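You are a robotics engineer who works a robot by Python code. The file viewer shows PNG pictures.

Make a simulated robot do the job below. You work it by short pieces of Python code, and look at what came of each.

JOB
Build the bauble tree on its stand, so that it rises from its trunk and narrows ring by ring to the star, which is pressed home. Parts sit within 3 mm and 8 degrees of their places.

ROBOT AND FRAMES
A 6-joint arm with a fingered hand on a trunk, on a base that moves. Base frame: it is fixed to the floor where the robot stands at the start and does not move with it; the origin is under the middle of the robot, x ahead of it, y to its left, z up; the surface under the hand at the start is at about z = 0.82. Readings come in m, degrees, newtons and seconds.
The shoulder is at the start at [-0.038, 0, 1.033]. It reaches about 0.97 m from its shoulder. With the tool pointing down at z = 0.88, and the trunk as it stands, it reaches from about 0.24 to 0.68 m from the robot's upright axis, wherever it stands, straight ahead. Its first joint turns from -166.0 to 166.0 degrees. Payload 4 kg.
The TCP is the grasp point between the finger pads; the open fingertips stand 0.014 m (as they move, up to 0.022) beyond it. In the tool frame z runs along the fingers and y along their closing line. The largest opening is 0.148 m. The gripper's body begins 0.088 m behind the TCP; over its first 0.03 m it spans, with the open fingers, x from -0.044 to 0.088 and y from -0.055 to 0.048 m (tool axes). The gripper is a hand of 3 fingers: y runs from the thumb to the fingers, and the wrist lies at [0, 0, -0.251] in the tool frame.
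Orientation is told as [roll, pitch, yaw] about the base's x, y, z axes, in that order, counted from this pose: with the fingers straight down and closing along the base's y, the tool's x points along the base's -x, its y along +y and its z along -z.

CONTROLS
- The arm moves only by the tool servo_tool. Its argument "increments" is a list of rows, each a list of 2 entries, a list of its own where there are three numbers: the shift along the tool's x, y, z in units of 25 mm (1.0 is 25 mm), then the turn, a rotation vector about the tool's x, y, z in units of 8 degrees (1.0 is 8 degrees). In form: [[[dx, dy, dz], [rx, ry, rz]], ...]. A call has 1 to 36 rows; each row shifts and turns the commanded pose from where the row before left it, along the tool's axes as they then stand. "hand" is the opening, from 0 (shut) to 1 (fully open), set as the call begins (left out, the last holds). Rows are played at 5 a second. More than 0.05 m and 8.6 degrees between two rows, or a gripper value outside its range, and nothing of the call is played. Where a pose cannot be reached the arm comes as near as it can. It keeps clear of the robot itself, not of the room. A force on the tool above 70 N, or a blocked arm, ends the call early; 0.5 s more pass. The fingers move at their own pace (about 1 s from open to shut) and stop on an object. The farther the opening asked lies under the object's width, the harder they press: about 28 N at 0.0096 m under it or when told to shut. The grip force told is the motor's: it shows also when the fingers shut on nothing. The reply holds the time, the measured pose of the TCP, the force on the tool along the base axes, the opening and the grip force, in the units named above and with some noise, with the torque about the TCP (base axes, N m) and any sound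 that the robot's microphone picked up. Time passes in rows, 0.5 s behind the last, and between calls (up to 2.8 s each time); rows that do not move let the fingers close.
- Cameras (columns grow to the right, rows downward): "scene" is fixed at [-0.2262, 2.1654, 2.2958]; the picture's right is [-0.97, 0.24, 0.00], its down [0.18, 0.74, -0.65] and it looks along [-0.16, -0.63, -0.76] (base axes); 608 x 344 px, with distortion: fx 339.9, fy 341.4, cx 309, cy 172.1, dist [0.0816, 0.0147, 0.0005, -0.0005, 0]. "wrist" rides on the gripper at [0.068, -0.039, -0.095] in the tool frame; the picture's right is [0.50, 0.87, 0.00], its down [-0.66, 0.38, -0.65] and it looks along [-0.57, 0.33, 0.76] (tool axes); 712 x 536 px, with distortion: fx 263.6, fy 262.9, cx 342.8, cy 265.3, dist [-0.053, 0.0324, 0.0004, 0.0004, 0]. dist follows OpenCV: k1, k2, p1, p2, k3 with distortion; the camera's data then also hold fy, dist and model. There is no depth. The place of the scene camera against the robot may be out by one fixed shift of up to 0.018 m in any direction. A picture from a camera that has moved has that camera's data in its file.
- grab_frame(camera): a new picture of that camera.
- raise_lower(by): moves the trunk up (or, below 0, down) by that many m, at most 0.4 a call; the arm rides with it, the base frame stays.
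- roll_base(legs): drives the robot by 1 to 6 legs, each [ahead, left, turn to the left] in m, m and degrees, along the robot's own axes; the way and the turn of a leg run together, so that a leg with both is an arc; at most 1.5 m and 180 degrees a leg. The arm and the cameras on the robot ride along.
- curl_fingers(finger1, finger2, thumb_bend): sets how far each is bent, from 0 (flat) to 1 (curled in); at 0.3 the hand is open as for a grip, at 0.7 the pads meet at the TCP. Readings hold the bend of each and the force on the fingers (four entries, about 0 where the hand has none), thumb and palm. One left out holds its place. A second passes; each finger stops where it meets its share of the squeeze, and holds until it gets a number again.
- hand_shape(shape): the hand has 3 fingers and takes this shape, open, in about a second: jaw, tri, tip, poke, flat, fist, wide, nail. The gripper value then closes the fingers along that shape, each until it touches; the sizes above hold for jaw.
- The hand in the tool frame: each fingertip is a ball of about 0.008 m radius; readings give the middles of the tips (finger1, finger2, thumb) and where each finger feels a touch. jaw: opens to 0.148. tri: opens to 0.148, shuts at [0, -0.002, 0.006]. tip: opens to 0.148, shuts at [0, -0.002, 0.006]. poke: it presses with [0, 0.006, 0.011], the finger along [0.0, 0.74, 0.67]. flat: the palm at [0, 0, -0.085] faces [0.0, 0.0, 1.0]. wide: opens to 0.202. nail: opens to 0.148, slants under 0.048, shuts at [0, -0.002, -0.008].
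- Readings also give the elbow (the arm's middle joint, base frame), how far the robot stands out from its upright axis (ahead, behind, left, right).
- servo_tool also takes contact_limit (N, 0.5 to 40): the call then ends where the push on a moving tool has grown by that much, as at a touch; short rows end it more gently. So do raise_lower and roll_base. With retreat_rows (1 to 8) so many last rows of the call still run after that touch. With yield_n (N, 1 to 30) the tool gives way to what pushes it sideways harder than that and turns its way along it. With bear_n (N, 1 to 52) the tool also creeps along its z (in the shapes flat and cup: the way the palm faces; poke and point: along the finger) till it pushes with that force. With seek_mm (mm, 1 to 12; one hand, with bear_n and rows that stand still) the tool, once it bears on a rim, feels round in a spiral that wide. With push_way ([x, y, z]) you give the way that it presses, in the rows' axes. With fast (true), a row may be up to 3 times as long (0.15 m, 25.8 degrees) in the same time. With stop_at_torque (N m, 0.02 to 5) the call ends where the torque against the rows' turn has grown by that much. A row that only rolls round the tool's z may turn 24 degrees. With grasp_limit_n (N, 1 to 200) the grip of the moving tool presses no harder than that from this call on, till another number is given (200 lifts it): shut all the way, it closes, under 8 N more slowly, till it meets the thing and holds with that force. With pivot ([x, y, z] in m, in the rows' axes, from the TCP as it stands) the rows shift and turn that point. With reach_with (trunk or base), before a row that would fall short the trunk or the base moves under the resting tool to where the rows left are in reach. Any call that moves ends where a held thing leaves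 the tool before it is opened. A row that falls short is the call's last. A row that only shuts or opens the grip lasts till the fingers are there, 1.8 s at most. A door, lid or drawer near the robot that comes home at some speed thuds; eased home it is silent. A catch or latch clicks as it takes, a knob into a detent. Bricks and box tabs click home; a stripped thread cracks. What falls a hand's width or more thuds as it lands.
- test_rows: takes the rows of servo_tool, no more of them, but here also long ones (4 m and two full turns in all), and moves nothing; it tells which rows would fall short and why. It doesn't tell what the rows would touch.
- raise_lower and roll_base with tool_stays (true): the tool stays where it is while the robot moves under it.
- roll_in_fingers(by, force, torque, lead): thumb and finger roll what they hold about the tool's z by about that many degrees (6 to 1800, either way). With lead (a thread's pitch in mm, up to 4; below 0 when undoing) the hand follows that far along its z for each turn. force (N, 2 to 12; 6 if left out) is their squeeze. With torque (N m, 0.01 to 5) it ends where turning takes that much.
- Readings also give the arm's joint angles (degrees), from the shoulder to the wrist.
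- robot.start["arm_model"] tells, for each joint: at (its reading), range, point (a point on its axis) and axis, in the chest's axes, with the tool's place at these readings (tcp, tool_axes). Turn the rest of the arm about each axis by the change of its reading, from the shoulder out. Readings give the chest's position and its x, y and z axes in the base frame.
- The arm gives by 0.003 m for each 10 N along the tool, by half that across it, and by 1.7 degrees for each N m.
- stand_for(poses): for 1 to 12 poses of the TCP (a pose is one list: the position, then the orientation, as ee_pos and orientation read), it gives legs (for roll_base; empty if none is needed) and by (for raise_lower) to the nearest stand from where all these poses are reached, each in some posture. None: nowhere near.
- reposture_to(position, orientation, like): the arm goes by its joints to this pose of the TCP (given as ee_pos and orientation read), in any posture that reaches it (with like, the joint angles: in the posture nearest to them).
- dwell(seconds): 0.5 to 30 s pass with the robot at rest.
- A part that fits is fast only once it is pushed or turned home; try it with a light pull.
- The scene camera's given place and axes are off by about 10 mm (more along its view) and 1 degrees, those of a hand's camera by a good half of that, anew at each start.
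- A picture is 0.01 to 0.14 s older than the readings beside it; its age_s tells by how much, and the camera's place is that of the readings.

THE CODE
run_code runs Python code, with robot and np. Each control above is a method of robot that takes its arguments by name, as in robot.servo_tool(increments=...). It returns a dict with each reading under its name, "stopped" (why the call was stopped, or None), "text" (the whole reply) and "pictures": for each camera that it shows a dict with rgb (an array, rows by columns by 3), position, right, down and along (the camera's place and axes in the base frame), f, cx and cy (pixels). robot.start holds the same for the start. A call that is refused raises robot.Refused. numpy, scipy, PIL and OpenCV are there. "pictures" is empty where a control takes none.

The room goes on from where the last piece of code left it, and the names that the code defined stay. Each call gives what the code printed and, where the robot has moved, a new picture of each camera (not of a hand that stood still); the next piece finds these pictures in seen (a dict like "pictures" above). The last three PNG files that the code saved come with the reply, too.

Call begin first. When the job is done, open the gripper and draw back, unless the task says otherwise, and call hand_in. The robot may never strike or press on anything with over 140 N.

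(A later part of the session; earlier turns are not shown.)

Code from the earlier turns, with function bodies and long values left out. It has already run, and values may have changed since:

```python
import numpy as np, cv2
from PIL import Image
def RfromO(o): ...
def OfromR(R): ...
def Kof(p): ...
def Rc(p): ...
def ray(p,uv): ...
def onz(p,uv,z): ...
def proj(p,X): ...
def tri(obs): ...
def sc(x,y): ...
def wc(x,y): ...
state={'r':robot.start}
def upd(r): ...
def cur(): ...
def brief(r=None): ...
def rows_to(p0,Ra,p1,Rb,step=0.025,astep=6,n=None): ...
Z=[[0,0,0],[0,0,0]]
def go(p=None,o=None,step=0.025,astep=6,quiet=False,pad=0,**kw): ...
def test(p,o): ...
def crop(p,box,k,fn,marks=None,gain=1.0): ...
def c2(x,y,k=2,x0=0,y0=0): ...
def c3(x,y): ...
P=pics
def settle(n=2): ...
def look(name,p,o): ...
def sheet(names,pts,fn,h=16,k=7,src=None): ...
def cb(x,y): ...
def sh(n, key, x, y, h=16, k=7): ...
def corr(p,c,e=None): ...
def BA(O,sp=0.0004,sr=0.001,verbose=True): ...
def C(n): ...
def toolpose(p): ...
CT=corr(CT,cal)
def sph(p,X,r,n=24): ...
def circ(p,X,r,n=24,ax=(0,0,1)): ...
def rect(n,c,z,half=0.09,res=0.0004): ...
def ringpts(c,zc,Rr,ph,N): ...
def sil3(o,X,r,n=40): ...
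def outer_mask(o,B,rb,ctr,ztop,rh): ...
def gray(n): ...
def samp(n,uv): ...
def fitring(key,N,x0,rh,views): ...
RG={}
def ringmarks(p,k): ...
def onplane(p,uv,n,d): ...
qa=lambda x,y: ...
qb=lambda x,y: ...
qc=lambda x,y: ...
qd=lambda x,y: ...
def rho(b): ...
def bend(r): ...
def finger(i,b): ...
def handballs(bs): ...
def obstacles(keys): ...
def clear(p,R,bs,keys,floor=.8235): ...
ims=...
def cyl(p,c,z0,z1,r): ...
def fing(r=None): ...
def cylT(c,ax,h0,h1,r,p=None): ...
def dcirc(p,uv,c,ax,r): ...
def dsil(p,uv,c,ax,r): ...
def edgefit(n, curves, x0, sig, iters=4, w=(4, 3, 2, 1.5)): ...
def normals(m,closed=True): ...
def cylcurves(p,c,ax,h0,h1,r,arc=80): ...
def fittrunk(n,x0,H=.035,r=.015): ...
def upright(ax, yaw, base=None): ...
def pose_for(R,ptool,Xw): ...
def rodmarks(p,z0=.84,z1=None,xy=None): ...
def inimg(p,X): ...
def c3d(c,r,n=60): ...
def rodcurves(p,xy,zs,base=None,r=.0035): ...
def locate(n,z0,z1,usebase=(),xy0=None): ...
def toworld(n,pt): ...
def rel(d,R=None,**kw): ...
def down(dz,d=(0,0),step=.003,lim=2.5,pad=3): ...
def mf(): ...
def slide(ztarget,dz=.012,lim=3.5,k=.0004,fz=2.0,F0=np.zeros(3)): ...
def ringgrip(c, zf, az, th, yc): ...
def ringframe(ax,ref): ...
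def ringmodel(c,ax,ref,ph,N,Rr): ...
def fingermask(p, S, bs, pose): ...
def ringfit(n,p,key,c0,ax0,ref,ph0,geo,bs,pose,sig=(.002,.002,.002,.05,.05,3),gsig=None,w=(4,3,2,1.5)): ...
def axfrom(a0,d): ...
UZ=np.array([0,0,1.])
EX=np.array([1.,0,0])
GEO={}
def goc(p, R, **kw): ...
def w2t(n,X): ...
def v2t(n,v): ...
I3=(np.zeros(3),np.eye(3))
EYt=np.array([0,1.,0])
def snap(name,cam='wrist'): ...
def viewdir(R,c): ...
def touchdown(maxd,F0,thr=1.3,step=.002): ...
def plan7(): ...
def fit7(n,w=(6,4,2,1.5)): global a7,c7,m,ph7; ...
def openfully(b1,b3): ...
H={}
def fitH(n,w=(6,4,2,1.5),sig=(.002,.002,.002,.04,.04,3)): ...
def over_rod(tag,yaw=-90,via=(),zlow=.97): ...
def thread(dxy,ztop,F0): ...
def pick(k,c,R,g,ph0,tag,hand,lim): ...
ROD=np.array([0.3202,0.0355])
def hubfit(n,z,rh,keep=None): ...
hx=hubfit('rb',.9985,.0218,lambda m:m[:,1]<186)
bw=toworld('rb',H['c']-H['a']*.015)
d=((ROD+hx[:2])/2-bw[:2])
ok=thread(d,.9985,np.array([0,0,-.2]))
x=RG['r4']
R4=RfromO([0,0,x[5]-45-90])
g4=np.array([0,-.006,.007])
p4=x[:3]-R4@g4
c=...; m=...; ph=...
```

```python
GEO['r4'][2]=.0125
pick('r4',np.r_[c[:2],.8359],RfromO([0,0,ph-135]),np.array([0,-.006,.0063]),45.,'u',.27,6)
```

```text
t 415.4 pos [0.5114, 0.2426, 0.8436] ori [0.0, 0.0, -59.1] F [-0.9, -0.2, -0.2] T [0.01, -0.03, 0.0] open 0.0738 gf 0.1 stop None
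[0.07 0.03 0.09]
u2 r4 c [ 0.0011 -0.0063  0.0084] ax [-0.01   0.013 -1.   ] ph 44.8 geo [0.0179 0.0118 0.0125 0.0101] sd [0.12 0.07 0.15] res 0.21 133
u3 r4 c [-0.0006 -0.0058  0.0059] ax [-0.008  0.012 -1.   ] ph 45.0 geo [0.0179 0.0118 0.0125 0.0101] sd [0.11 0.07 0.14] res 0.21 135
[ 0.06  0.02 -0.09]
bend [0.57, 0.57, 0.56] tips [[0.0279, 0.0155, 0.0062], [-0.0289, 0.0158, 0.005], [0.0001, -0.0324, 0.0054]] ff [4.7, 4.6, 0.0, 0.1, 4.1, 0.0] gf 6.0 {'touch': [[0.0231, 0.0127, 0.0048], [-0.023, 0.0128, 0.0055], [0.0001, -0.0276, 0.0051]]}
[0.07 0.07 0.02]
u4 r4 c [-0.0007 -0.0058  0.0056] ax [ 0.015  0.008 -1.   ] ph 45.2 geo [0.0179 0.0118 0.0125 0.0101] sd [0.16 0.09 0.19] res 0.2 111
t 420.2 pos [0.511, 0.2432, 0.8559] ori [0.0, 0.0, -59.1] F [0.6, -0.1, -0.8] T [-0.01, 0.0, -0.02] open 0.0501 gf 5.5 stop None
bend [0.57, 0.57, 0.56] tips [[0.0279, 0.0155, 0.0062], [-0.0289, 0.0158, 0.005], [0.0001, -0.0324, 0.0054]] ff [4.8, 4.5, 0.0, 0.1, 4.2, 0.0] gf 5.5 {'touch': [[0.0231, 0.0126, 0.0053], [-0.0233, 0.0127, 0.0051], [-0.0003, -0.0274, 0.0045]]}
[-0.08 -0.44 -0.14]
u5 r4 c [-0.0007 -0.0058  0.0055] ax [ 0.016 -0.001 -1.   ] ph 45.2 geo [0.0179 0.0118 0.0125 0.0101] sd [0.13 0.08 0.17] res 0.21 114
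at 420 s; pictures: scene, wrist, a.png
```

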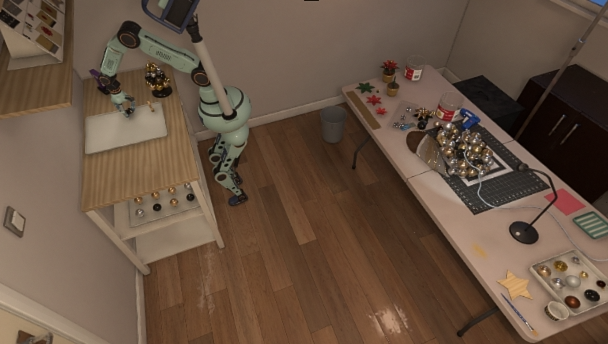

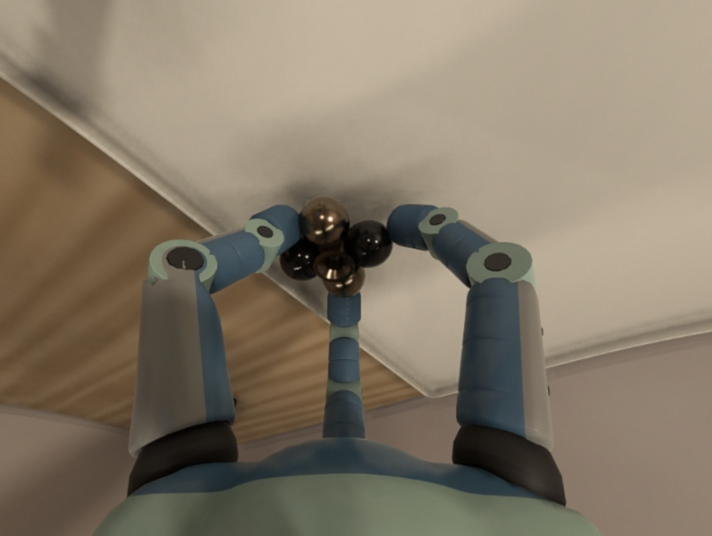

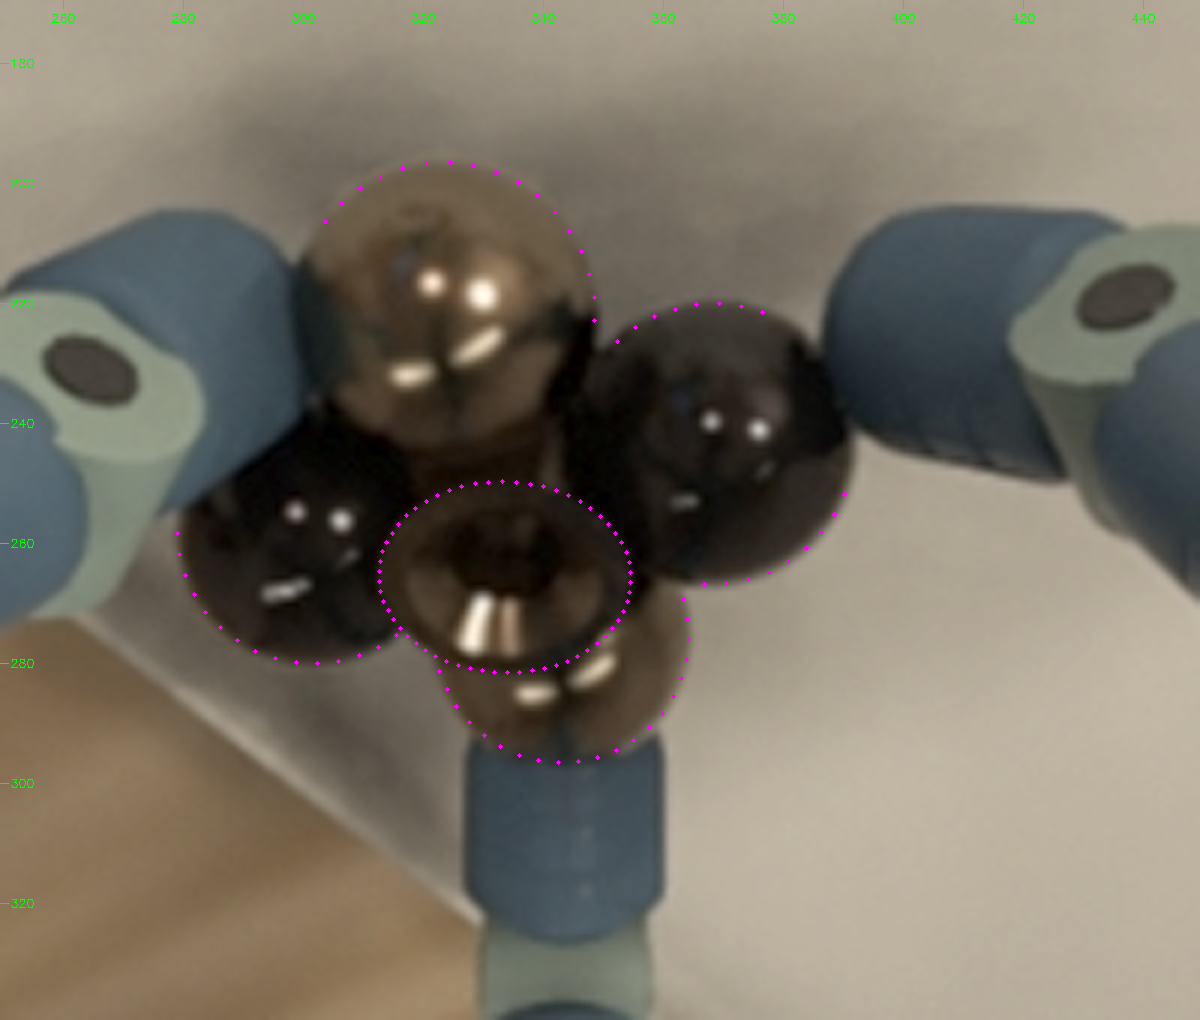

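```python
ROD=np.array([0.3202,0.0362])
rel([0,0,.10],step=.015,quiet=True)
dxy=over_rod('v',via=([0.38,0.21,1.05],),zlow=1.032)
hx=hubfit('vb',1.0295,.0144,lambda m:m[:,1]<200)
```

```text
va r4 c [-0.0003 -0.0059  0.0048] ax [ 0.019 -0.007 -1.   ] ph 45.2 geo [0.0179 0.0118 0.0125 0.0101] sd [0.16 0.11 0.2 ] res 0.2 116
t 430.2 pos [0.3226, 0.0366, 1.0904] ori [-0.5, 1.2, -89.8] F [-0.6, 0.4, -0.8] T [-0.02, 0.02, -0.03] open 0.05 gf 5.7 stop None
bend [0.57, 0.57, 0.56] tips [[0.0279, 0.0155, 0.0062], [-0.0289, 0.0158, 0.005], [0.0001, -0.0324, 0.0054]] ff [4.5, 4.4, 0.1, 0.0, 4.7, 0.0] gf 5.7 {'touch': [[0.0229, 0.0131, 0.0044], [-0.023, 0.0127, 0.0053], [0.0003, -0.0271, 0.0047]]}
vb r4 c [ 0.0002 -0.0061  0.0044] ax [ 0.005 -0.002 -1.   ] ph 45.2 geo [0.0179 0.0118 0.0125 0.0101] sd [0.15 0.08 0.18] res 0.2 111
vb rod [0.3031 0.0658] d [-17.1  29.6] [0.25 0.47] 0.11
[0.31719269 0.03573125 1.07314578] to ROD [3.00730665 0.46875258] to seen [-14.12038186  30.03517621] [ 0.00893859 -0.01582022  0.99983039]
hub [0.3189 0.0356 1.0295] [0.19 0.24 0.69] 0.09
at 430 s; pictures: scene, wrist, a.png
```

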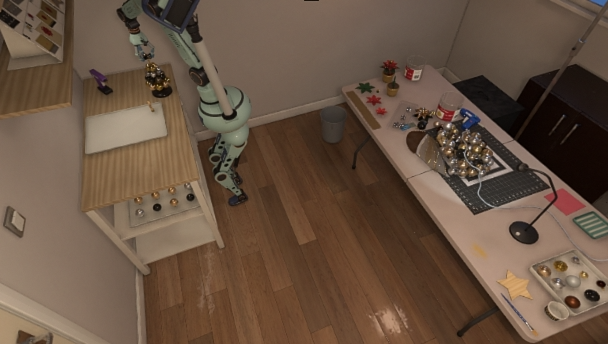

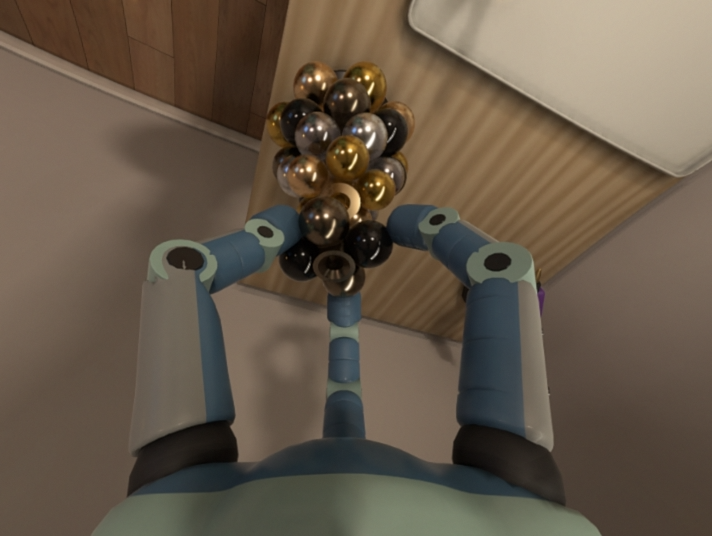

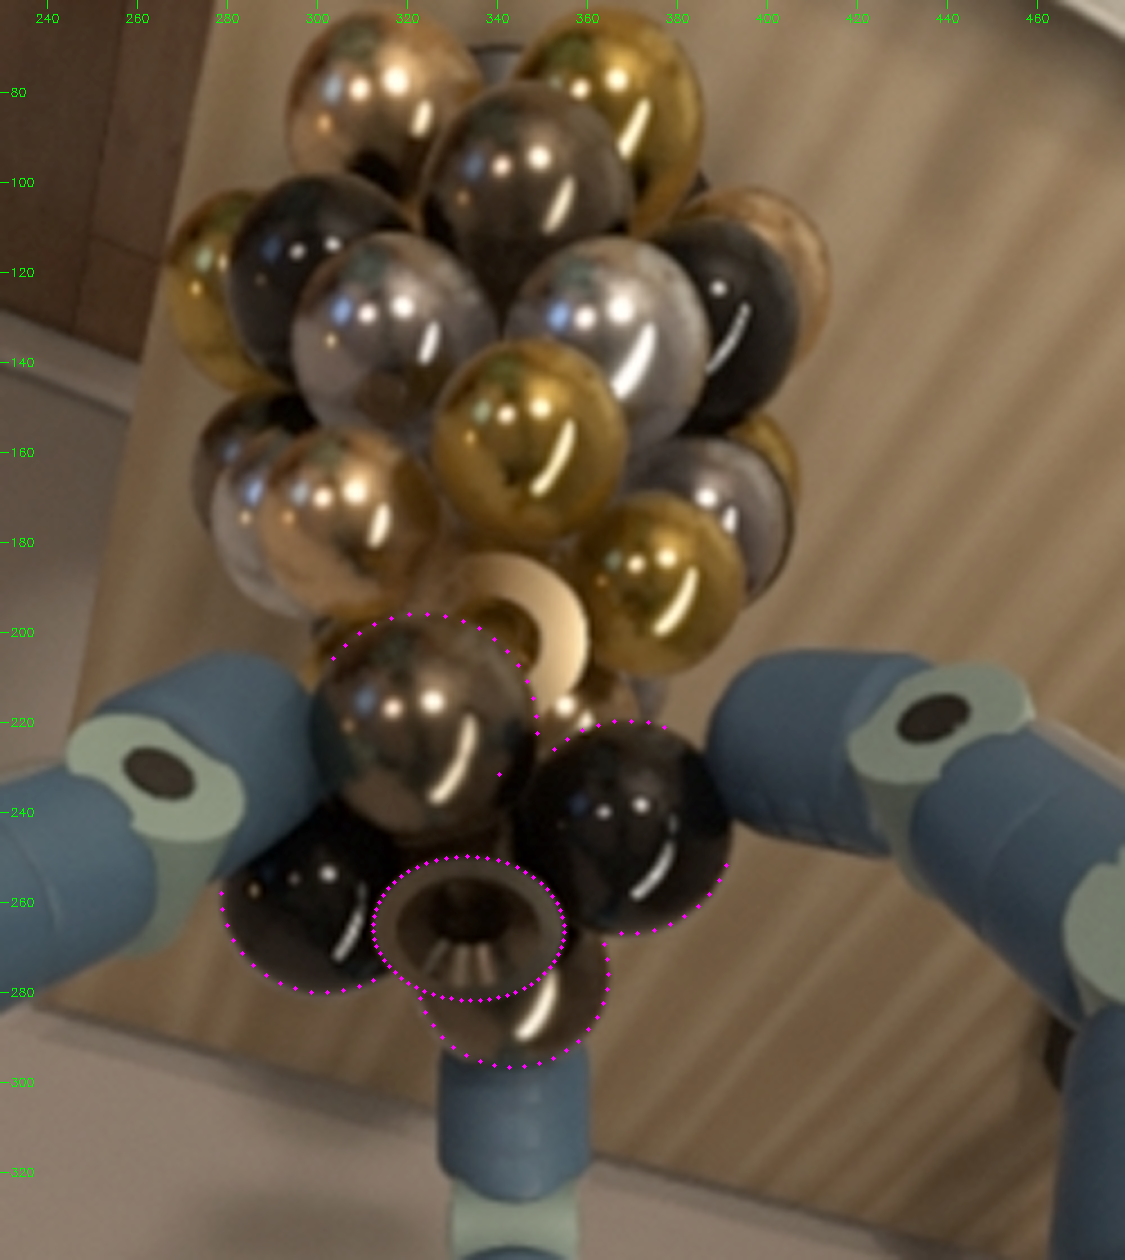

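```python
rel([.0022,.0002,0],pad=3,quiet=True);fitH('v2');hx=hubfit('v2',1.0295,.0144,lambda m:m[:,1]<200)
bw=toworld('v2',H['c']-H['a']*.0125);d=((ROD+2*hx[:2])/3-bw[:2]);print(d*1000)
ok=thread(d,1.0295,np.array([0,0,-.1]));print(ok);fing();fitH('v3');print(toworld('v3',H['c']-H['a']*.0125),toolpose(P['v3'])[1]@H['a'])
crop('v3',(260,160,420,320),7,'a.png',gain=1.5)
```

```text
v2 r4 c [ 0.0001 -0.0065  0.0043] ax [-0.004 -0.008 -1.   ] ph 44.6 geo [0.0179 0.0118 0.0125 0.0101] sd [0.18 0.09 0.21] res 0.2 113
hub [0.3186 0.0372 1.0291] [0.25 0.39 1.12] 0.11
[ 0.29690011 -0.70609506]
z [0.3264, 0.0366, 1.0736] [-0.5, 1.2, -89.8] F [0.1, -0.6, 0.1] mean [-0.02, -0.16, -0.24] stop None ff [5.4, 4.5, 0.0, 0.0, 5.2, 0.1]
z [0.3263, 0.0364, 1.0636] [-0.5, 1.2, -89.8] F [-0.6, 0.1, 0.0] mean [-0.12, -0.03, -0.41] stop None ff [5.5, 4.4, 0.1, 0.0, 5.2, 0.0]
z [0.3264, 0.0369, 1.0529] [-0.5, 1.2, -89.8] F [0.5, 0.6, 0.5] mean [-0.17, -0.23, 0.03] stop None ff [5.4, 4.4, 0.0, 0.0, 5.2, 0.1]
z [0.3269, 0.0375, 1.0517] [-0.5, 1.2, -89.8] F [0.6, 0.2, 0.3] mean [-0.03, 0.06, -0.28] stop None ff [5.4, 4.4, 0.0, 0.1, 5.2, 0.1]
z [0.3267, 0.0371, 1.0494] [-0.5, 1.2, -89.8] F [0.1, 0.6, 0.3] mean [-0.31, 0.07, -0.37] stop None ff [4.9, 5.1, 0.0, 0.1, 5.6, 0.1]
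z [0.3263, 0.0366, 1.0474] [-0.5, 1.1, -89.8] F [0.8, -0.5, 0.5] mean [-0.1, 0.11, 0.01] stop None ff [4.9, 5.0, 0.0, 0.1, 5.5, 0.1]
z [0.326, 0.0377, 1.0448] [-0.5, 1.1, -89.8] F [0.2, -0.3, 0.1] mean [-0.08, -0.51, -0.19] stop None ff [5.0, 5.0, 0.1, 0.0, 5.3, 0.0]
z [0.3248, 0.0369, 1.0432] [-0.5, 1.1, -89.8] F [-0.7, -0.2, 2.9] mean [0.09, 0.22, 3.69] stop None ff [5.2, 5.7, 0.0, 0.1, 5.6, 0.0]
True
bend [0.57, 0.58, 0.56] tips [[0.0282, 0.0155, 0.0045], [-0.0271, 0.016, 0.0048], [0.0001, -0.0324, 0.0054]] ff [5.2, 5.7, 0.0, 0.1, 5.6, 0.0] gf 6.4 {'touch': [[0.0228, 0.0127, 0.0057], [-0.0217, 0.0133, 0.0051], [-0.0001, -0.0268, 0.005]]}
v3 r4 c [ 0.0003 -0.0062  0.0039] ax [ 0.011 -0.013 -1.   ] ph 45.3 geo [0.0179 0.0118 0.0125 0.0101] sd [0.19 0.1  0.21] res 0.22 109
[0.31930622 0.03527615 1.02677884] [-0.00359273 -0.00859449  0.99989334]
at 442 s; pictures: scene, wrist, a.png
```

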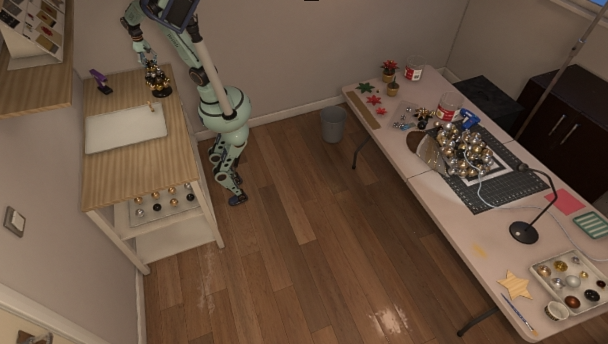

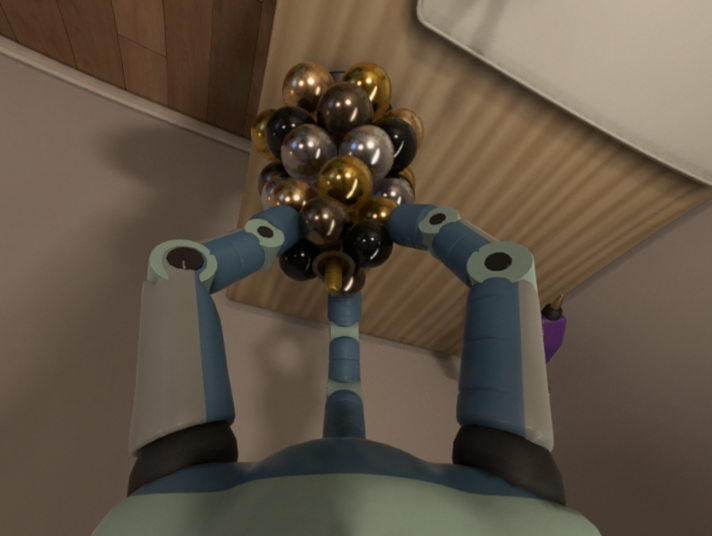

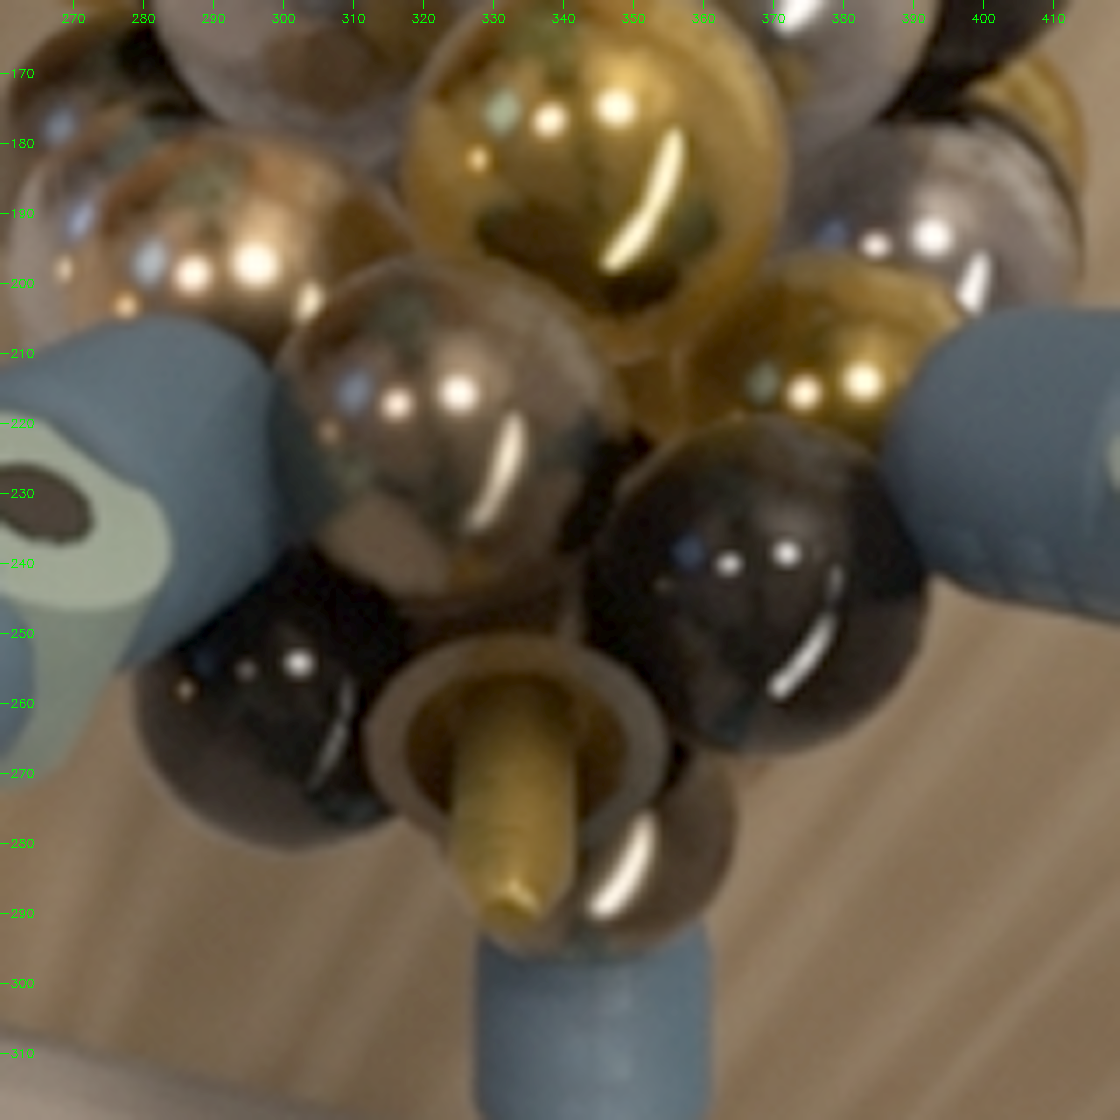

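```python
r=upd(robot.servo_tool(increments=[Z]*5,hand=.52));fing();print(mf());fitH('v4');print(toworld('v4',H['c']-H['a']*.0125),toolpose(P['v4'])[1]@H['a'])
rel([0,0,.025],step=.008,contact_limit=4,quiet=True);rel([0,0,.04],step=.02,pad=2,quiet=True);snap('v5')
go([0.40,0.17,1.09],[0,0,-120],step=.025,quiet=True,hand=1.0)
go([0.43,0.24,1.0],[0,-15,-150],step=.025,quiet=True)
OS=[0,-45,-165]
print(clear(np.array([0.47,0.255,0.91]),RfromO(OS),(.3,.3,.3),['star']))
look('w1',[0.47,0.255,0.92],OS)
crop('w1',(220,120,500,420),4.5,'a.png',gain=1.3)
crop('v5',(260,100,420,260),7,'b.png',marks=rodmarks(C('v5'),z0=1.05),gain=1.5)
```

```text
bend [0.49, 0.5, 0.49] tips [[0.0406, 0.023, 0.0062], [-0.0408, 0.0231, 0.0051], [-0.0002, -0.0456, 0.0045]] ff [0.0, 0.0, 0.1, 0.0, 0.0, 0.0] gf 0.1 {}
[-0.03 -0.03  1.03]
v4 r4 c [ 0.0001 -0.0062  0.0027] ax [ 0.008 -0.013 -1.   ] ph 45.8 geo [0.0179 0.0118 0.0125 0.0101] sd [0.14 0.08 0.16] res 0.19 129
[0.31970093 0.03569013 1.02801726] [-0.00342882 -0.01063759  1.00001007]
[(('f1', 'floor'), 23.0), (('f2', 'star'), 70.4), (('f3', 'floor'), 73.3), (('cam', 'floor'), 85.1), (('f3', 'star'), 95.8), (('palm', 'floor'), 117.5)]
w1 [0.4684, 0.2555, 0.9192] [-0.6, -45.1, -164.3] [12.9, 57.8, 0.0, 60.0, -12.9, 98.3, 72.2]
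at 452 s; pictures: scene, wrist, a.png, b.png
```

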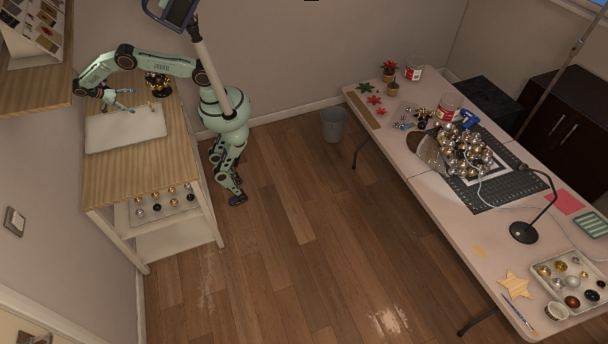

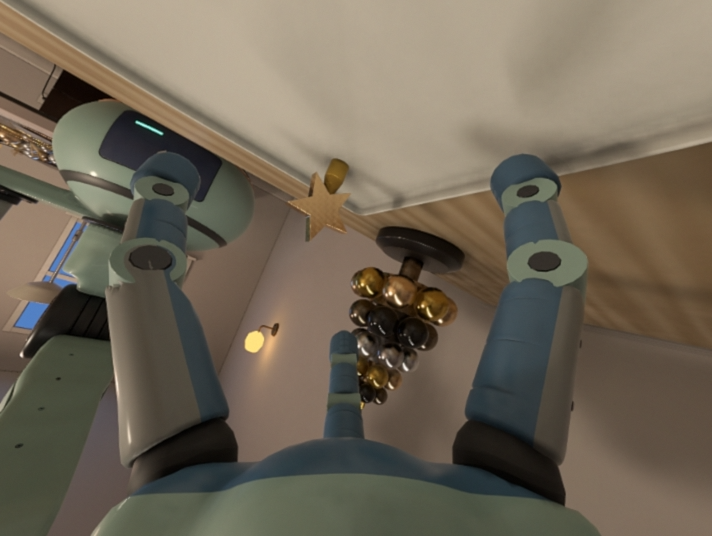

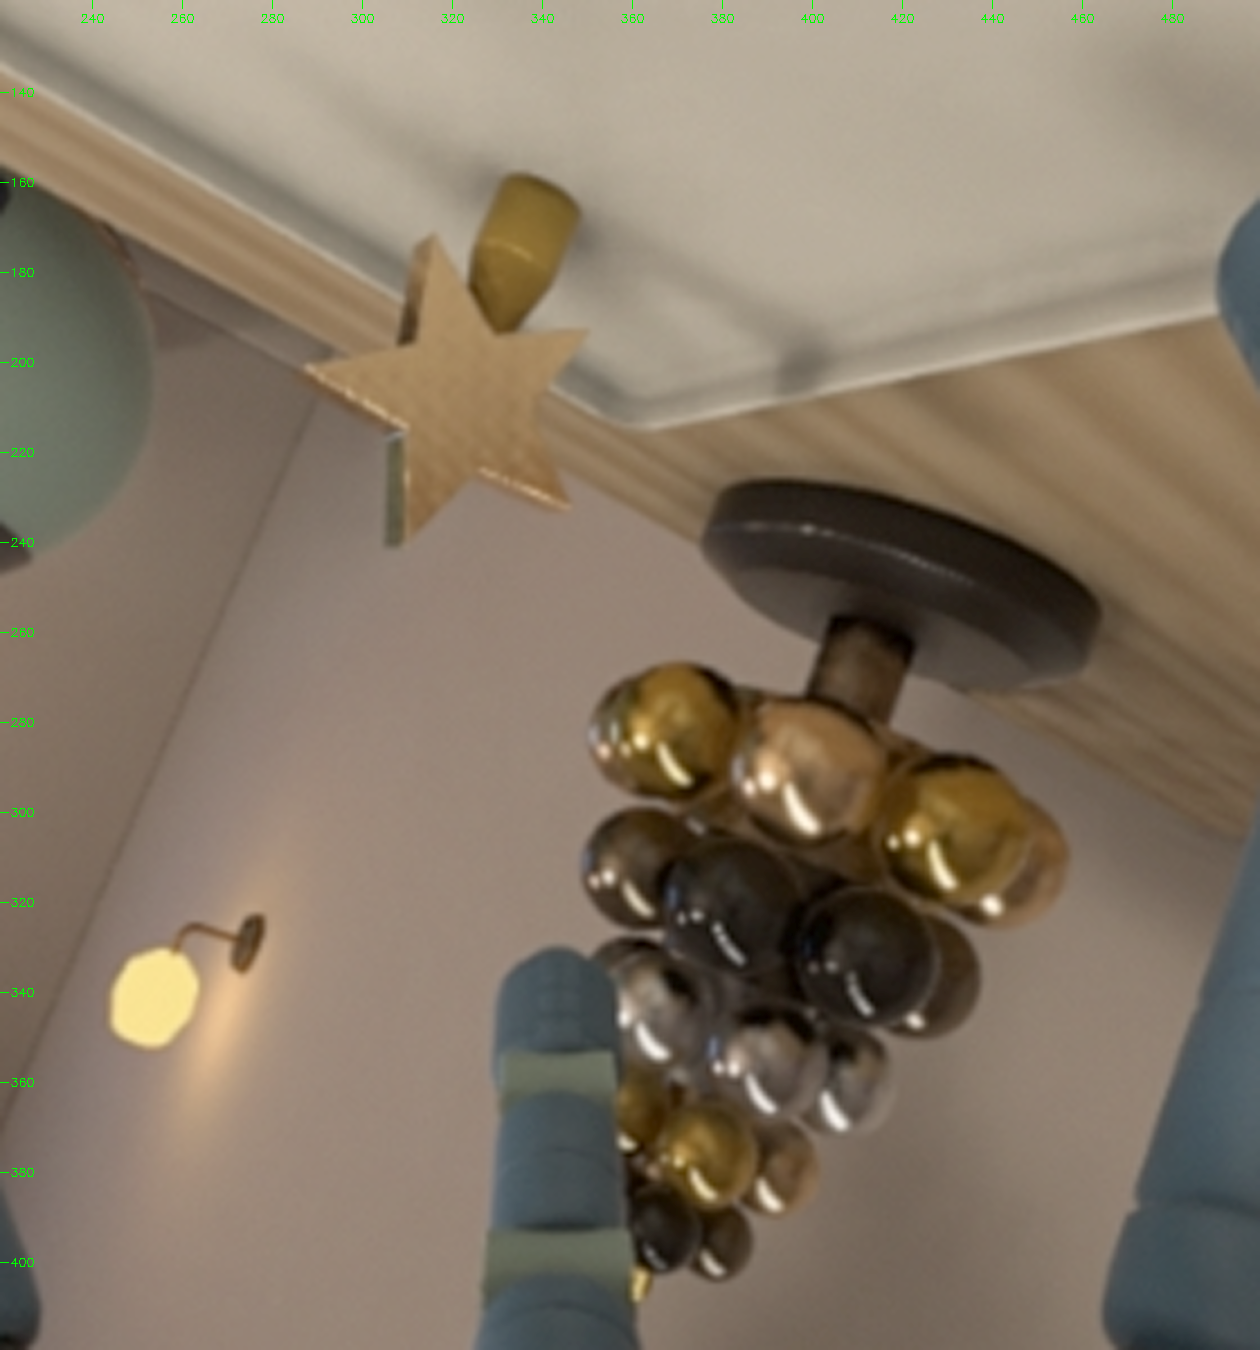

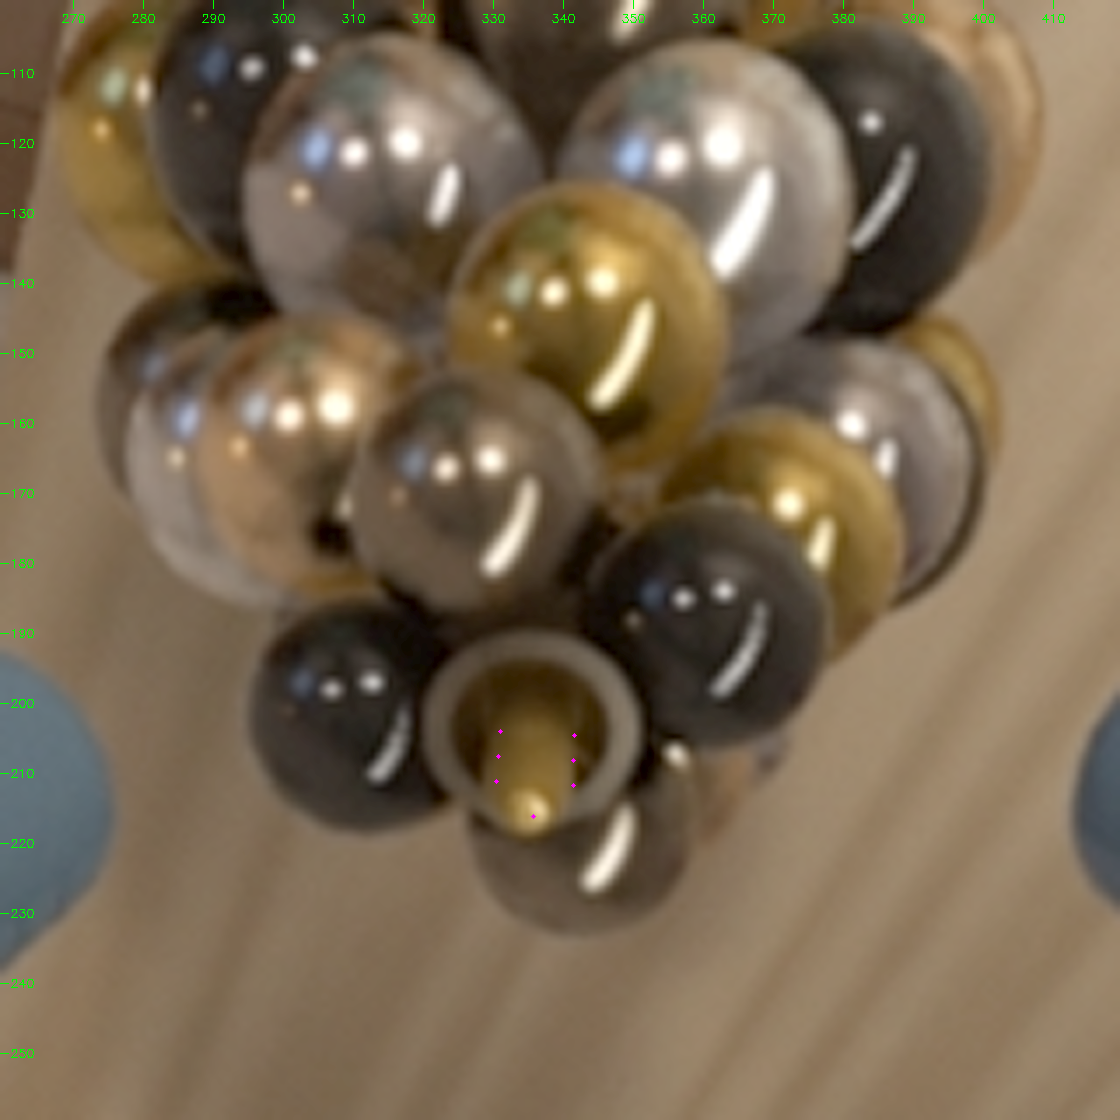

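```python
def starframe(ax,nref,yaw):
    n0,u0=ringframe(ax,nref);a=np.radians(yaw);n=n0*np.cos(a)+u0*np.sin(a);return n,np.cross(ax,n)
def starcurves3(p,c,ax,n,u,g):
    Ro,Ri,T,Hs,rs,hs=g;o=p['position'];s=np.sign((o-c)@n);V=[]
    for i in range(10):
        a=np.radians(90+36*i);V.append((Ro if i%2==0 else Ri)*(np.cos(a)*u+np.sin(a)*ax))
    cs=[];t=np.linspace(.15,.85,7)[:,None]
    for i in range(10):
        A,B=V[i],V[(i+1)%10];cs.append(c+s*n*T/2+A+(B-A)*t)
        out=np.cross(B-A,n);out*=np.sign(out@(A+B))
        cs.append(c-s*n*T/2+A+(B-A)*t)
    b=c-ax*Hs;v=o-b;v=v-ax*(v@ax);L=np.linalg.norm(v);v/=L;w=np.cross(ax,v)
    a=np.radians(np.linspace(-80,80,14));cs.append(b+rs*(np.outer(np.cos(a),v)+np.outer(np.sin(a),w)))
    a0=np.arccos(rs/L)
    for sg in(1,-1): cs.append(b+np.outer(np.linspace(.002,hs-.002,7),ax)+rs*(np.cos(a0)*v+sg*np.sin(a0)*w))
    return cs,V
from matplotlib.path import Path as _P
def inpoly(poly,pts): return np.array([cv2.pointPolygonTest(poly.astype(np.float32),(float(a),float(b)),True) for a,b in pts])
def starfit(nm,p,c0,ax0,nref,yaw0,geo,bs,pose,sig=(.0015,.0015,.0015,.03,.03,2),gsig=None,w=(4,3,2,1.5)):
    geo=np.array(geo)
    def un(x):
        ax=axfrom(ax0,x[3:5]);n,u=starframe(ax,nref,x[5]);return x[:3],ax,n,u,(x[6:] if len(x)>6 else geo)
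    x0=np.r_[c0,0,0,yaw0]
    if gsig is not None: x0=np.r_[x0,geo];sig=list(sig)+list(gsig)
    c,ax,n,u,g=un(x0);cs,V=starcurves3(p,c,ax,n,u,g);o=p['position'];s=np.sign((o-c)@n)
    polys=[proj(p,np.array([c+k*s*n*g[2]/2+v for v in V])) for k in np.linspace(1,-1,5)]
    M=[]
    for i,S in enumerate(cs):
        ok=fingermask(p,S,bs,pose)&inimg(p,S);m=proj(p,S)
        if i>=20: ok&=np.max([inpoly(q,m) for q in polys],0)<-1
        elif i%2==1: ok&=np.max([inpoly(q,m) for q in polys[:4]],0)<-.3
        M.append(ok)
    def curves(x):
        ms=[proj(p,S) for S in starcurves3(p,*un(x))[0]];return np.vstack([m[k] for m,k in zip(ms,M)]),np.vstack([normals(m,False)[k] for m,k in zip(ms,M)])
    x,sd,tg,e=edgefit(nm,curves,x0,sig,w=w);c,ax,n,u,g=un(x)
    print(nm,'star c',c.round(4),'ax',ax.round(3),'yaw',round(x[5],1),'geo',np.round(g,4),'sd',(sd[:3]*1000).round(2),'res',round(e,2),len(tg))
    return c,ax,x[5],g,curves(x)[0]
SG=[.0318,.0135,.011,.0455,.009,.016];sc0=np.array([.3716,.2304,.869]);ims=[]
for nm in('w1','g1','g3'):
    c,ax,yw,g,m=starfit(nm,C(nm),sc0,UZ,EX,8,SG,[],toolpose(P[nm]),sig=(.0015,.001,.001,.002,.002,1.5),gsig=(.001,.001,.0005,.001,.001,.0001))
    u,v=proj(C(nm),c-[0,0,.008]).astype(int);ims.append(crop(nm,(u-55,v-55,u+55,v+55),5,None,marks=m,gain=1.2))
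    if nm=='w1': SG=g
Image.fromarray(np.hstack(ims)).save('a.png')
```

```text
Traceback (most recent call last):
  File "code76", line 18, in <module>
    from matplotlib.path import Path as _P
ModuleNotFoundError: No module named 'matplotlib'
at 452 s; pictures: none, as the robot has not moved
```

```python
def inpoly(poly,pts): return np.array([cv2.pointPolygonTest(poly.astype(np.float32),(float(a),float(b)),True) for a,b in pts])
def starfit(nm,p,c0,ax0,nref,yaw0,geo,bs,pose,sig=(.0015,.0015,.0015,.03,.03,2),gsig=None,w=(4,3,2,1.5)):
    geo=np.array(geo)
    def un(x):
        ax=axfrom(ax0,x[3:5]);n,u=starframe(ax,nref,x[5]);return x[:3],ax,n,u,(x[6:] if len(x)>6 else geo)
    x0=np.r_[c0,0,0,yaw0]
    if gsig is not None: x0=np.r_[x0,geo];sig=list(sig)+list(gsig)
    c,ax,n,u,g=un(x0);cs,V=starcurves3(p,c,ax,n,u,g);o=p['position'];s=np.sign((o-c)@n)
    polys=[proj(p,np.array([c+k*s*n*g[2]/2+v for v in V])) for k in np.linspace(1,-1,5)]
    M=[]
    for i,S in enumerate(cs):
        ok=fingermask(p,S,bs,pose)&inimg(p,S);m=proj(p,S)
        if i>=20: ok&=np.max([inpoly(q,m) for q in polys],0)<-1
        elif i%2==1: ok&=np.max([inpoly(q,m) for q in polys[:4]],0)<-.3
        M.append(ok)
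    def curves(x):
        ms=[proj(p,S) for S in starcurves3(p,*un(x))[0]];return np.vstack([m[k] for m,k in zip(ms,M)]),np.vstack([normals(m,False)[k] for m,k in zip(ms,M)])
    x,sd,tg,e=edgefit(nm,curves,x0,sig,w=w);c,ax,n,u,g=un(x)
    print(nm,'star c',c.round(4),'ax',ax.round(3),'yaw',round(x[5],1),'geo',np.round(g,4),'sd',(sd[:3]*1000).round(2),'res',round(e,2),len(tg))
    return c,ax,x[5],g,curves(x)[0]
SG=[.0318,.0135,.011,.0455,.009,.016];sc0=np.array([.3716,.2304,.869]);ims=[]
for nm in('w1','g1','g6'):
    c,ax,yw,g,m=starfit(nm,C(nm),sc0,UZ,EX,8,SG,[],toolpose(P[nm]),sig=(.0015,.001,.001,.002,.002,1.5),gsig=(.001,.001,.0005,.001,.001,.0001))
    u,v=proj(C(nm),c-[0,0,.008]).astype(int);ims.append(crop(nm,(u-55,v-55,u+55,v+55),5,None,marks=m,gain=1.2))
    if nm=='w1': SG=g
Image.fromarray(np.hstack(ims)).save('a.png')
```

```text
w1 star c [0.3709 0.2315 0.8699] ax [-0.    -0.003  1.   ] yaw 8.7 geo [0.0321 0.0143 0.0108 0.0463 0.0088 0.016 ] sd [1.91 0.9  0.64] res 0.17 114
g1 star c [0.371  0.2314 0.8691] ax [-0.003 -0.01   1.   ] yaw 7.7 geo [0.0321 0.0143 0.0109 0.0467 0.0086 0.016 ] sd [1.02 0.65 0.77] res 0.21 110
g6 star c [0.3691 0.2311 0.8692] ax [-0.002 -0.006  1.   ] yaw 8.1 geo [0.0327 0.014  0.0109 0.0466 0.0088 0.016 ] sd [1.11 0.67 0.95] res 0.12 119
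at 452 s; pictures: a.png
```

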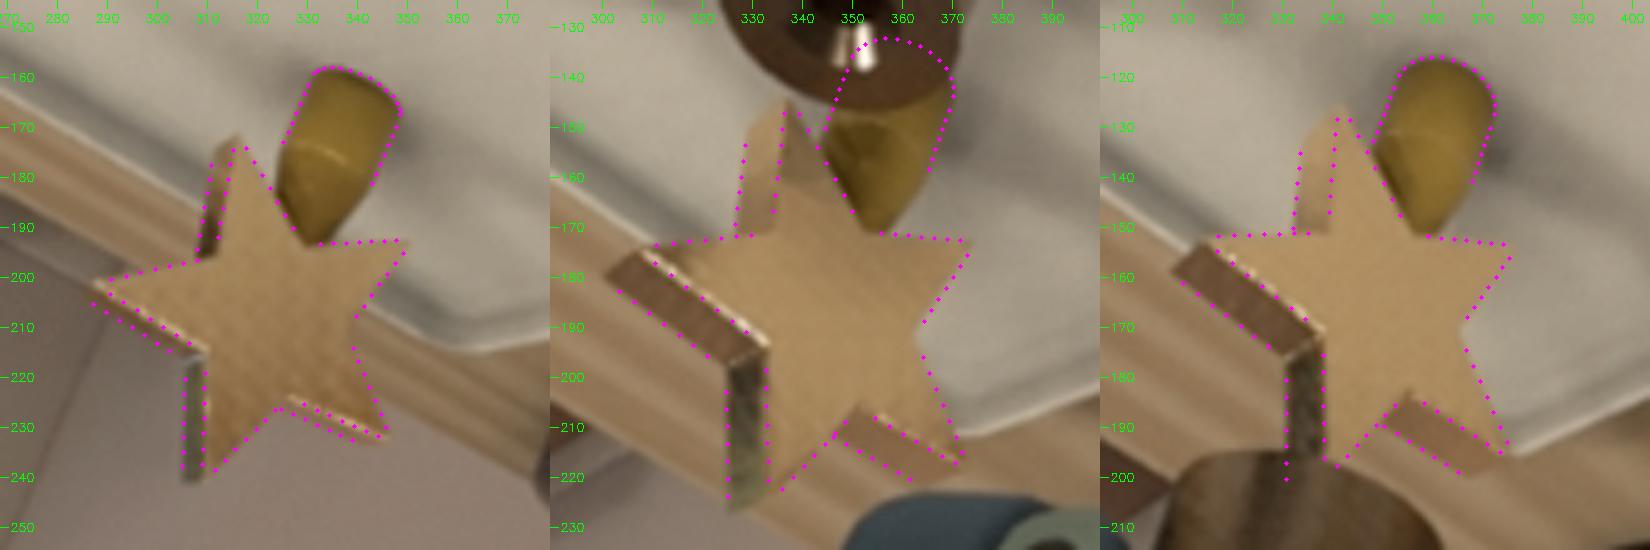

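```python
SG=np.array([.0321,.0143,.0109,.0463,.0088,.016])
go([0.46,0.26,0.99],[0,-10,-140],step=.02,quiet=True)
RS=RfromO([0,0,8.2-90]);gS=np.array([0,-.0043,.010]);cS=np.array([.3712,.231,.8697]);pS=cS-RS@gS
go(pS+[0,0,.09],RS,step=.02,quiet=True,hand=.42)
look('x1',pS+[0,0,.055],RS);fing()
cS,ax,yw,g,m=starfit('x1',C('x1'),cS,UZ,EX,8.2,SG,state['r']['bend'],toolpose(P['x1']),sig=(.0015,.0015,.001,.002,.002,1.5))
crop('x1',(270,130,420,290),7,'a.png',marks=m,gain=1.2)
```

```text
x1 [0.3751, 0.2333, 0.935] [-0.4, 0.0, -81.8] [26.2, 19.1, 0.0, 122.0, 5.5, 33.0, -31.0]
bend [0.54, 0.53, 0.53] tips [[0.0335, 0.0192, 0.0056], [-0.0341, 0.0194, 0.0061], [0.0002, -0.0388, 0.0062]] ff [0.0, 0.0, 0.1, 0.1, 0.0, 0.0] gf 0.0 {}
x1 star c [0.3703 0.233  0.8717] ax [0.002 0.002 1.   ] yaw 8.5 geo [0.0321 0.0143 0.0109 0.0463 0.0088 0.016 ] sd [0.22 0.35 0.78] res 0.3 101
at 457 s; pictures: scene, wrist, a.png
```

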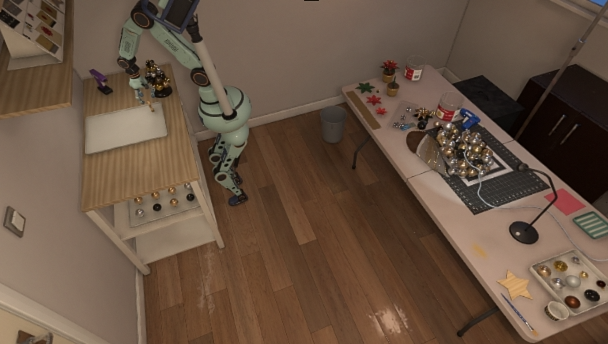

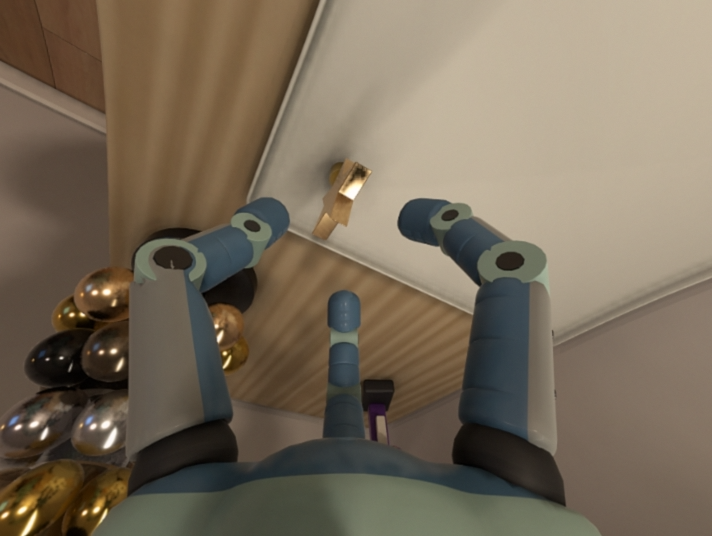

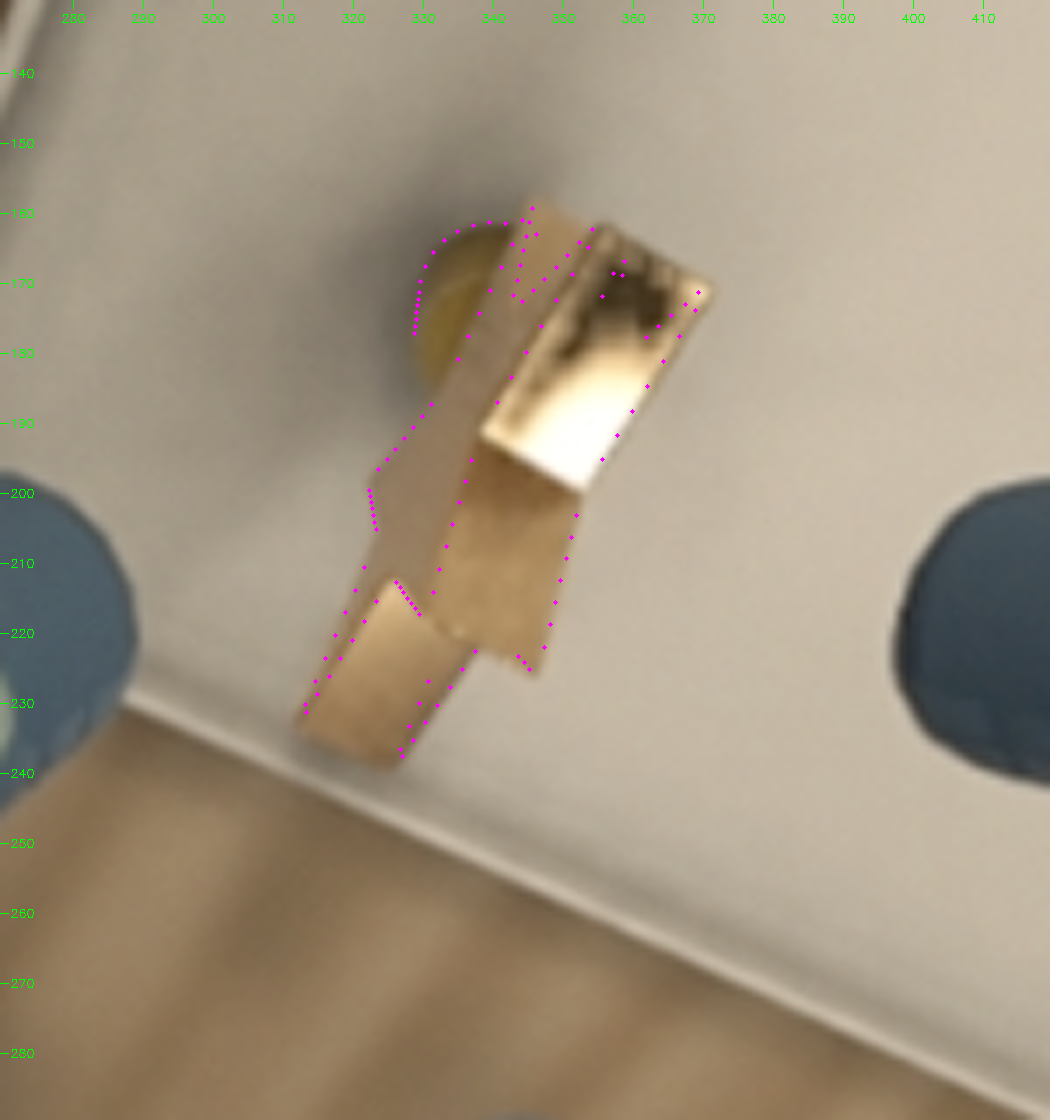

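```python
cS=np.array([.371,.232,.870]);RS=RfromO([0,0,8.4-90]);pS=cS-RS@gS
r=goc(pS,RS,step=.005,contact_limit=3.5,pad=3);print(mf());snap('x2')
T={'c':w2t('x2',cS),'a':v2t('x2',UZ),'y':0.}
def fitS(n,sig=(.0015,.0015,.0015,.03,.03,2),w=(5,3,2,1.5)):
    snap(n);T['c'],T['a'],T['y'],_,T['m']=starfit(n,CT,T['c'],T['a'],EYt,T['y'],SG,state['r']['bend'],I3,sig=sig,w=w)
print(T);fitS('x2',sig=(.0015,.0015,.001,.003,.003,1.5))
crop('x2',(260,170,420,330),7,'a.png',marks=T['m'],gain=1.2)
```

```text
t 460.5 pos [0.3753, 0.2323, 0.8811] ori [-0.4, 0.0, -81.9] F [0.0, 1.0, 0.2] T [-0.02, -0.02, 0.02] open 0.0609 gf 0.1 stop None
[0.   0.37 0.18]
{'c': array([ 0.00126063, -0.00340165,  0.01093393]), 'a': array([-0.00132288, -0.00431722, -0.99998933]), 'y': 0.0}
x2 star c [ 0.0011 -0.0045  0.0095] ax [-0.    -0.001 -1.   ] yaw -0.4 geo [0.0321 0.0143 0.0109 0.0463 0.0088 0.016 ] sd [0.27 0.13 0.39] res 0.23 83
at 461 s; pictures: scene, wrist, a.png
```

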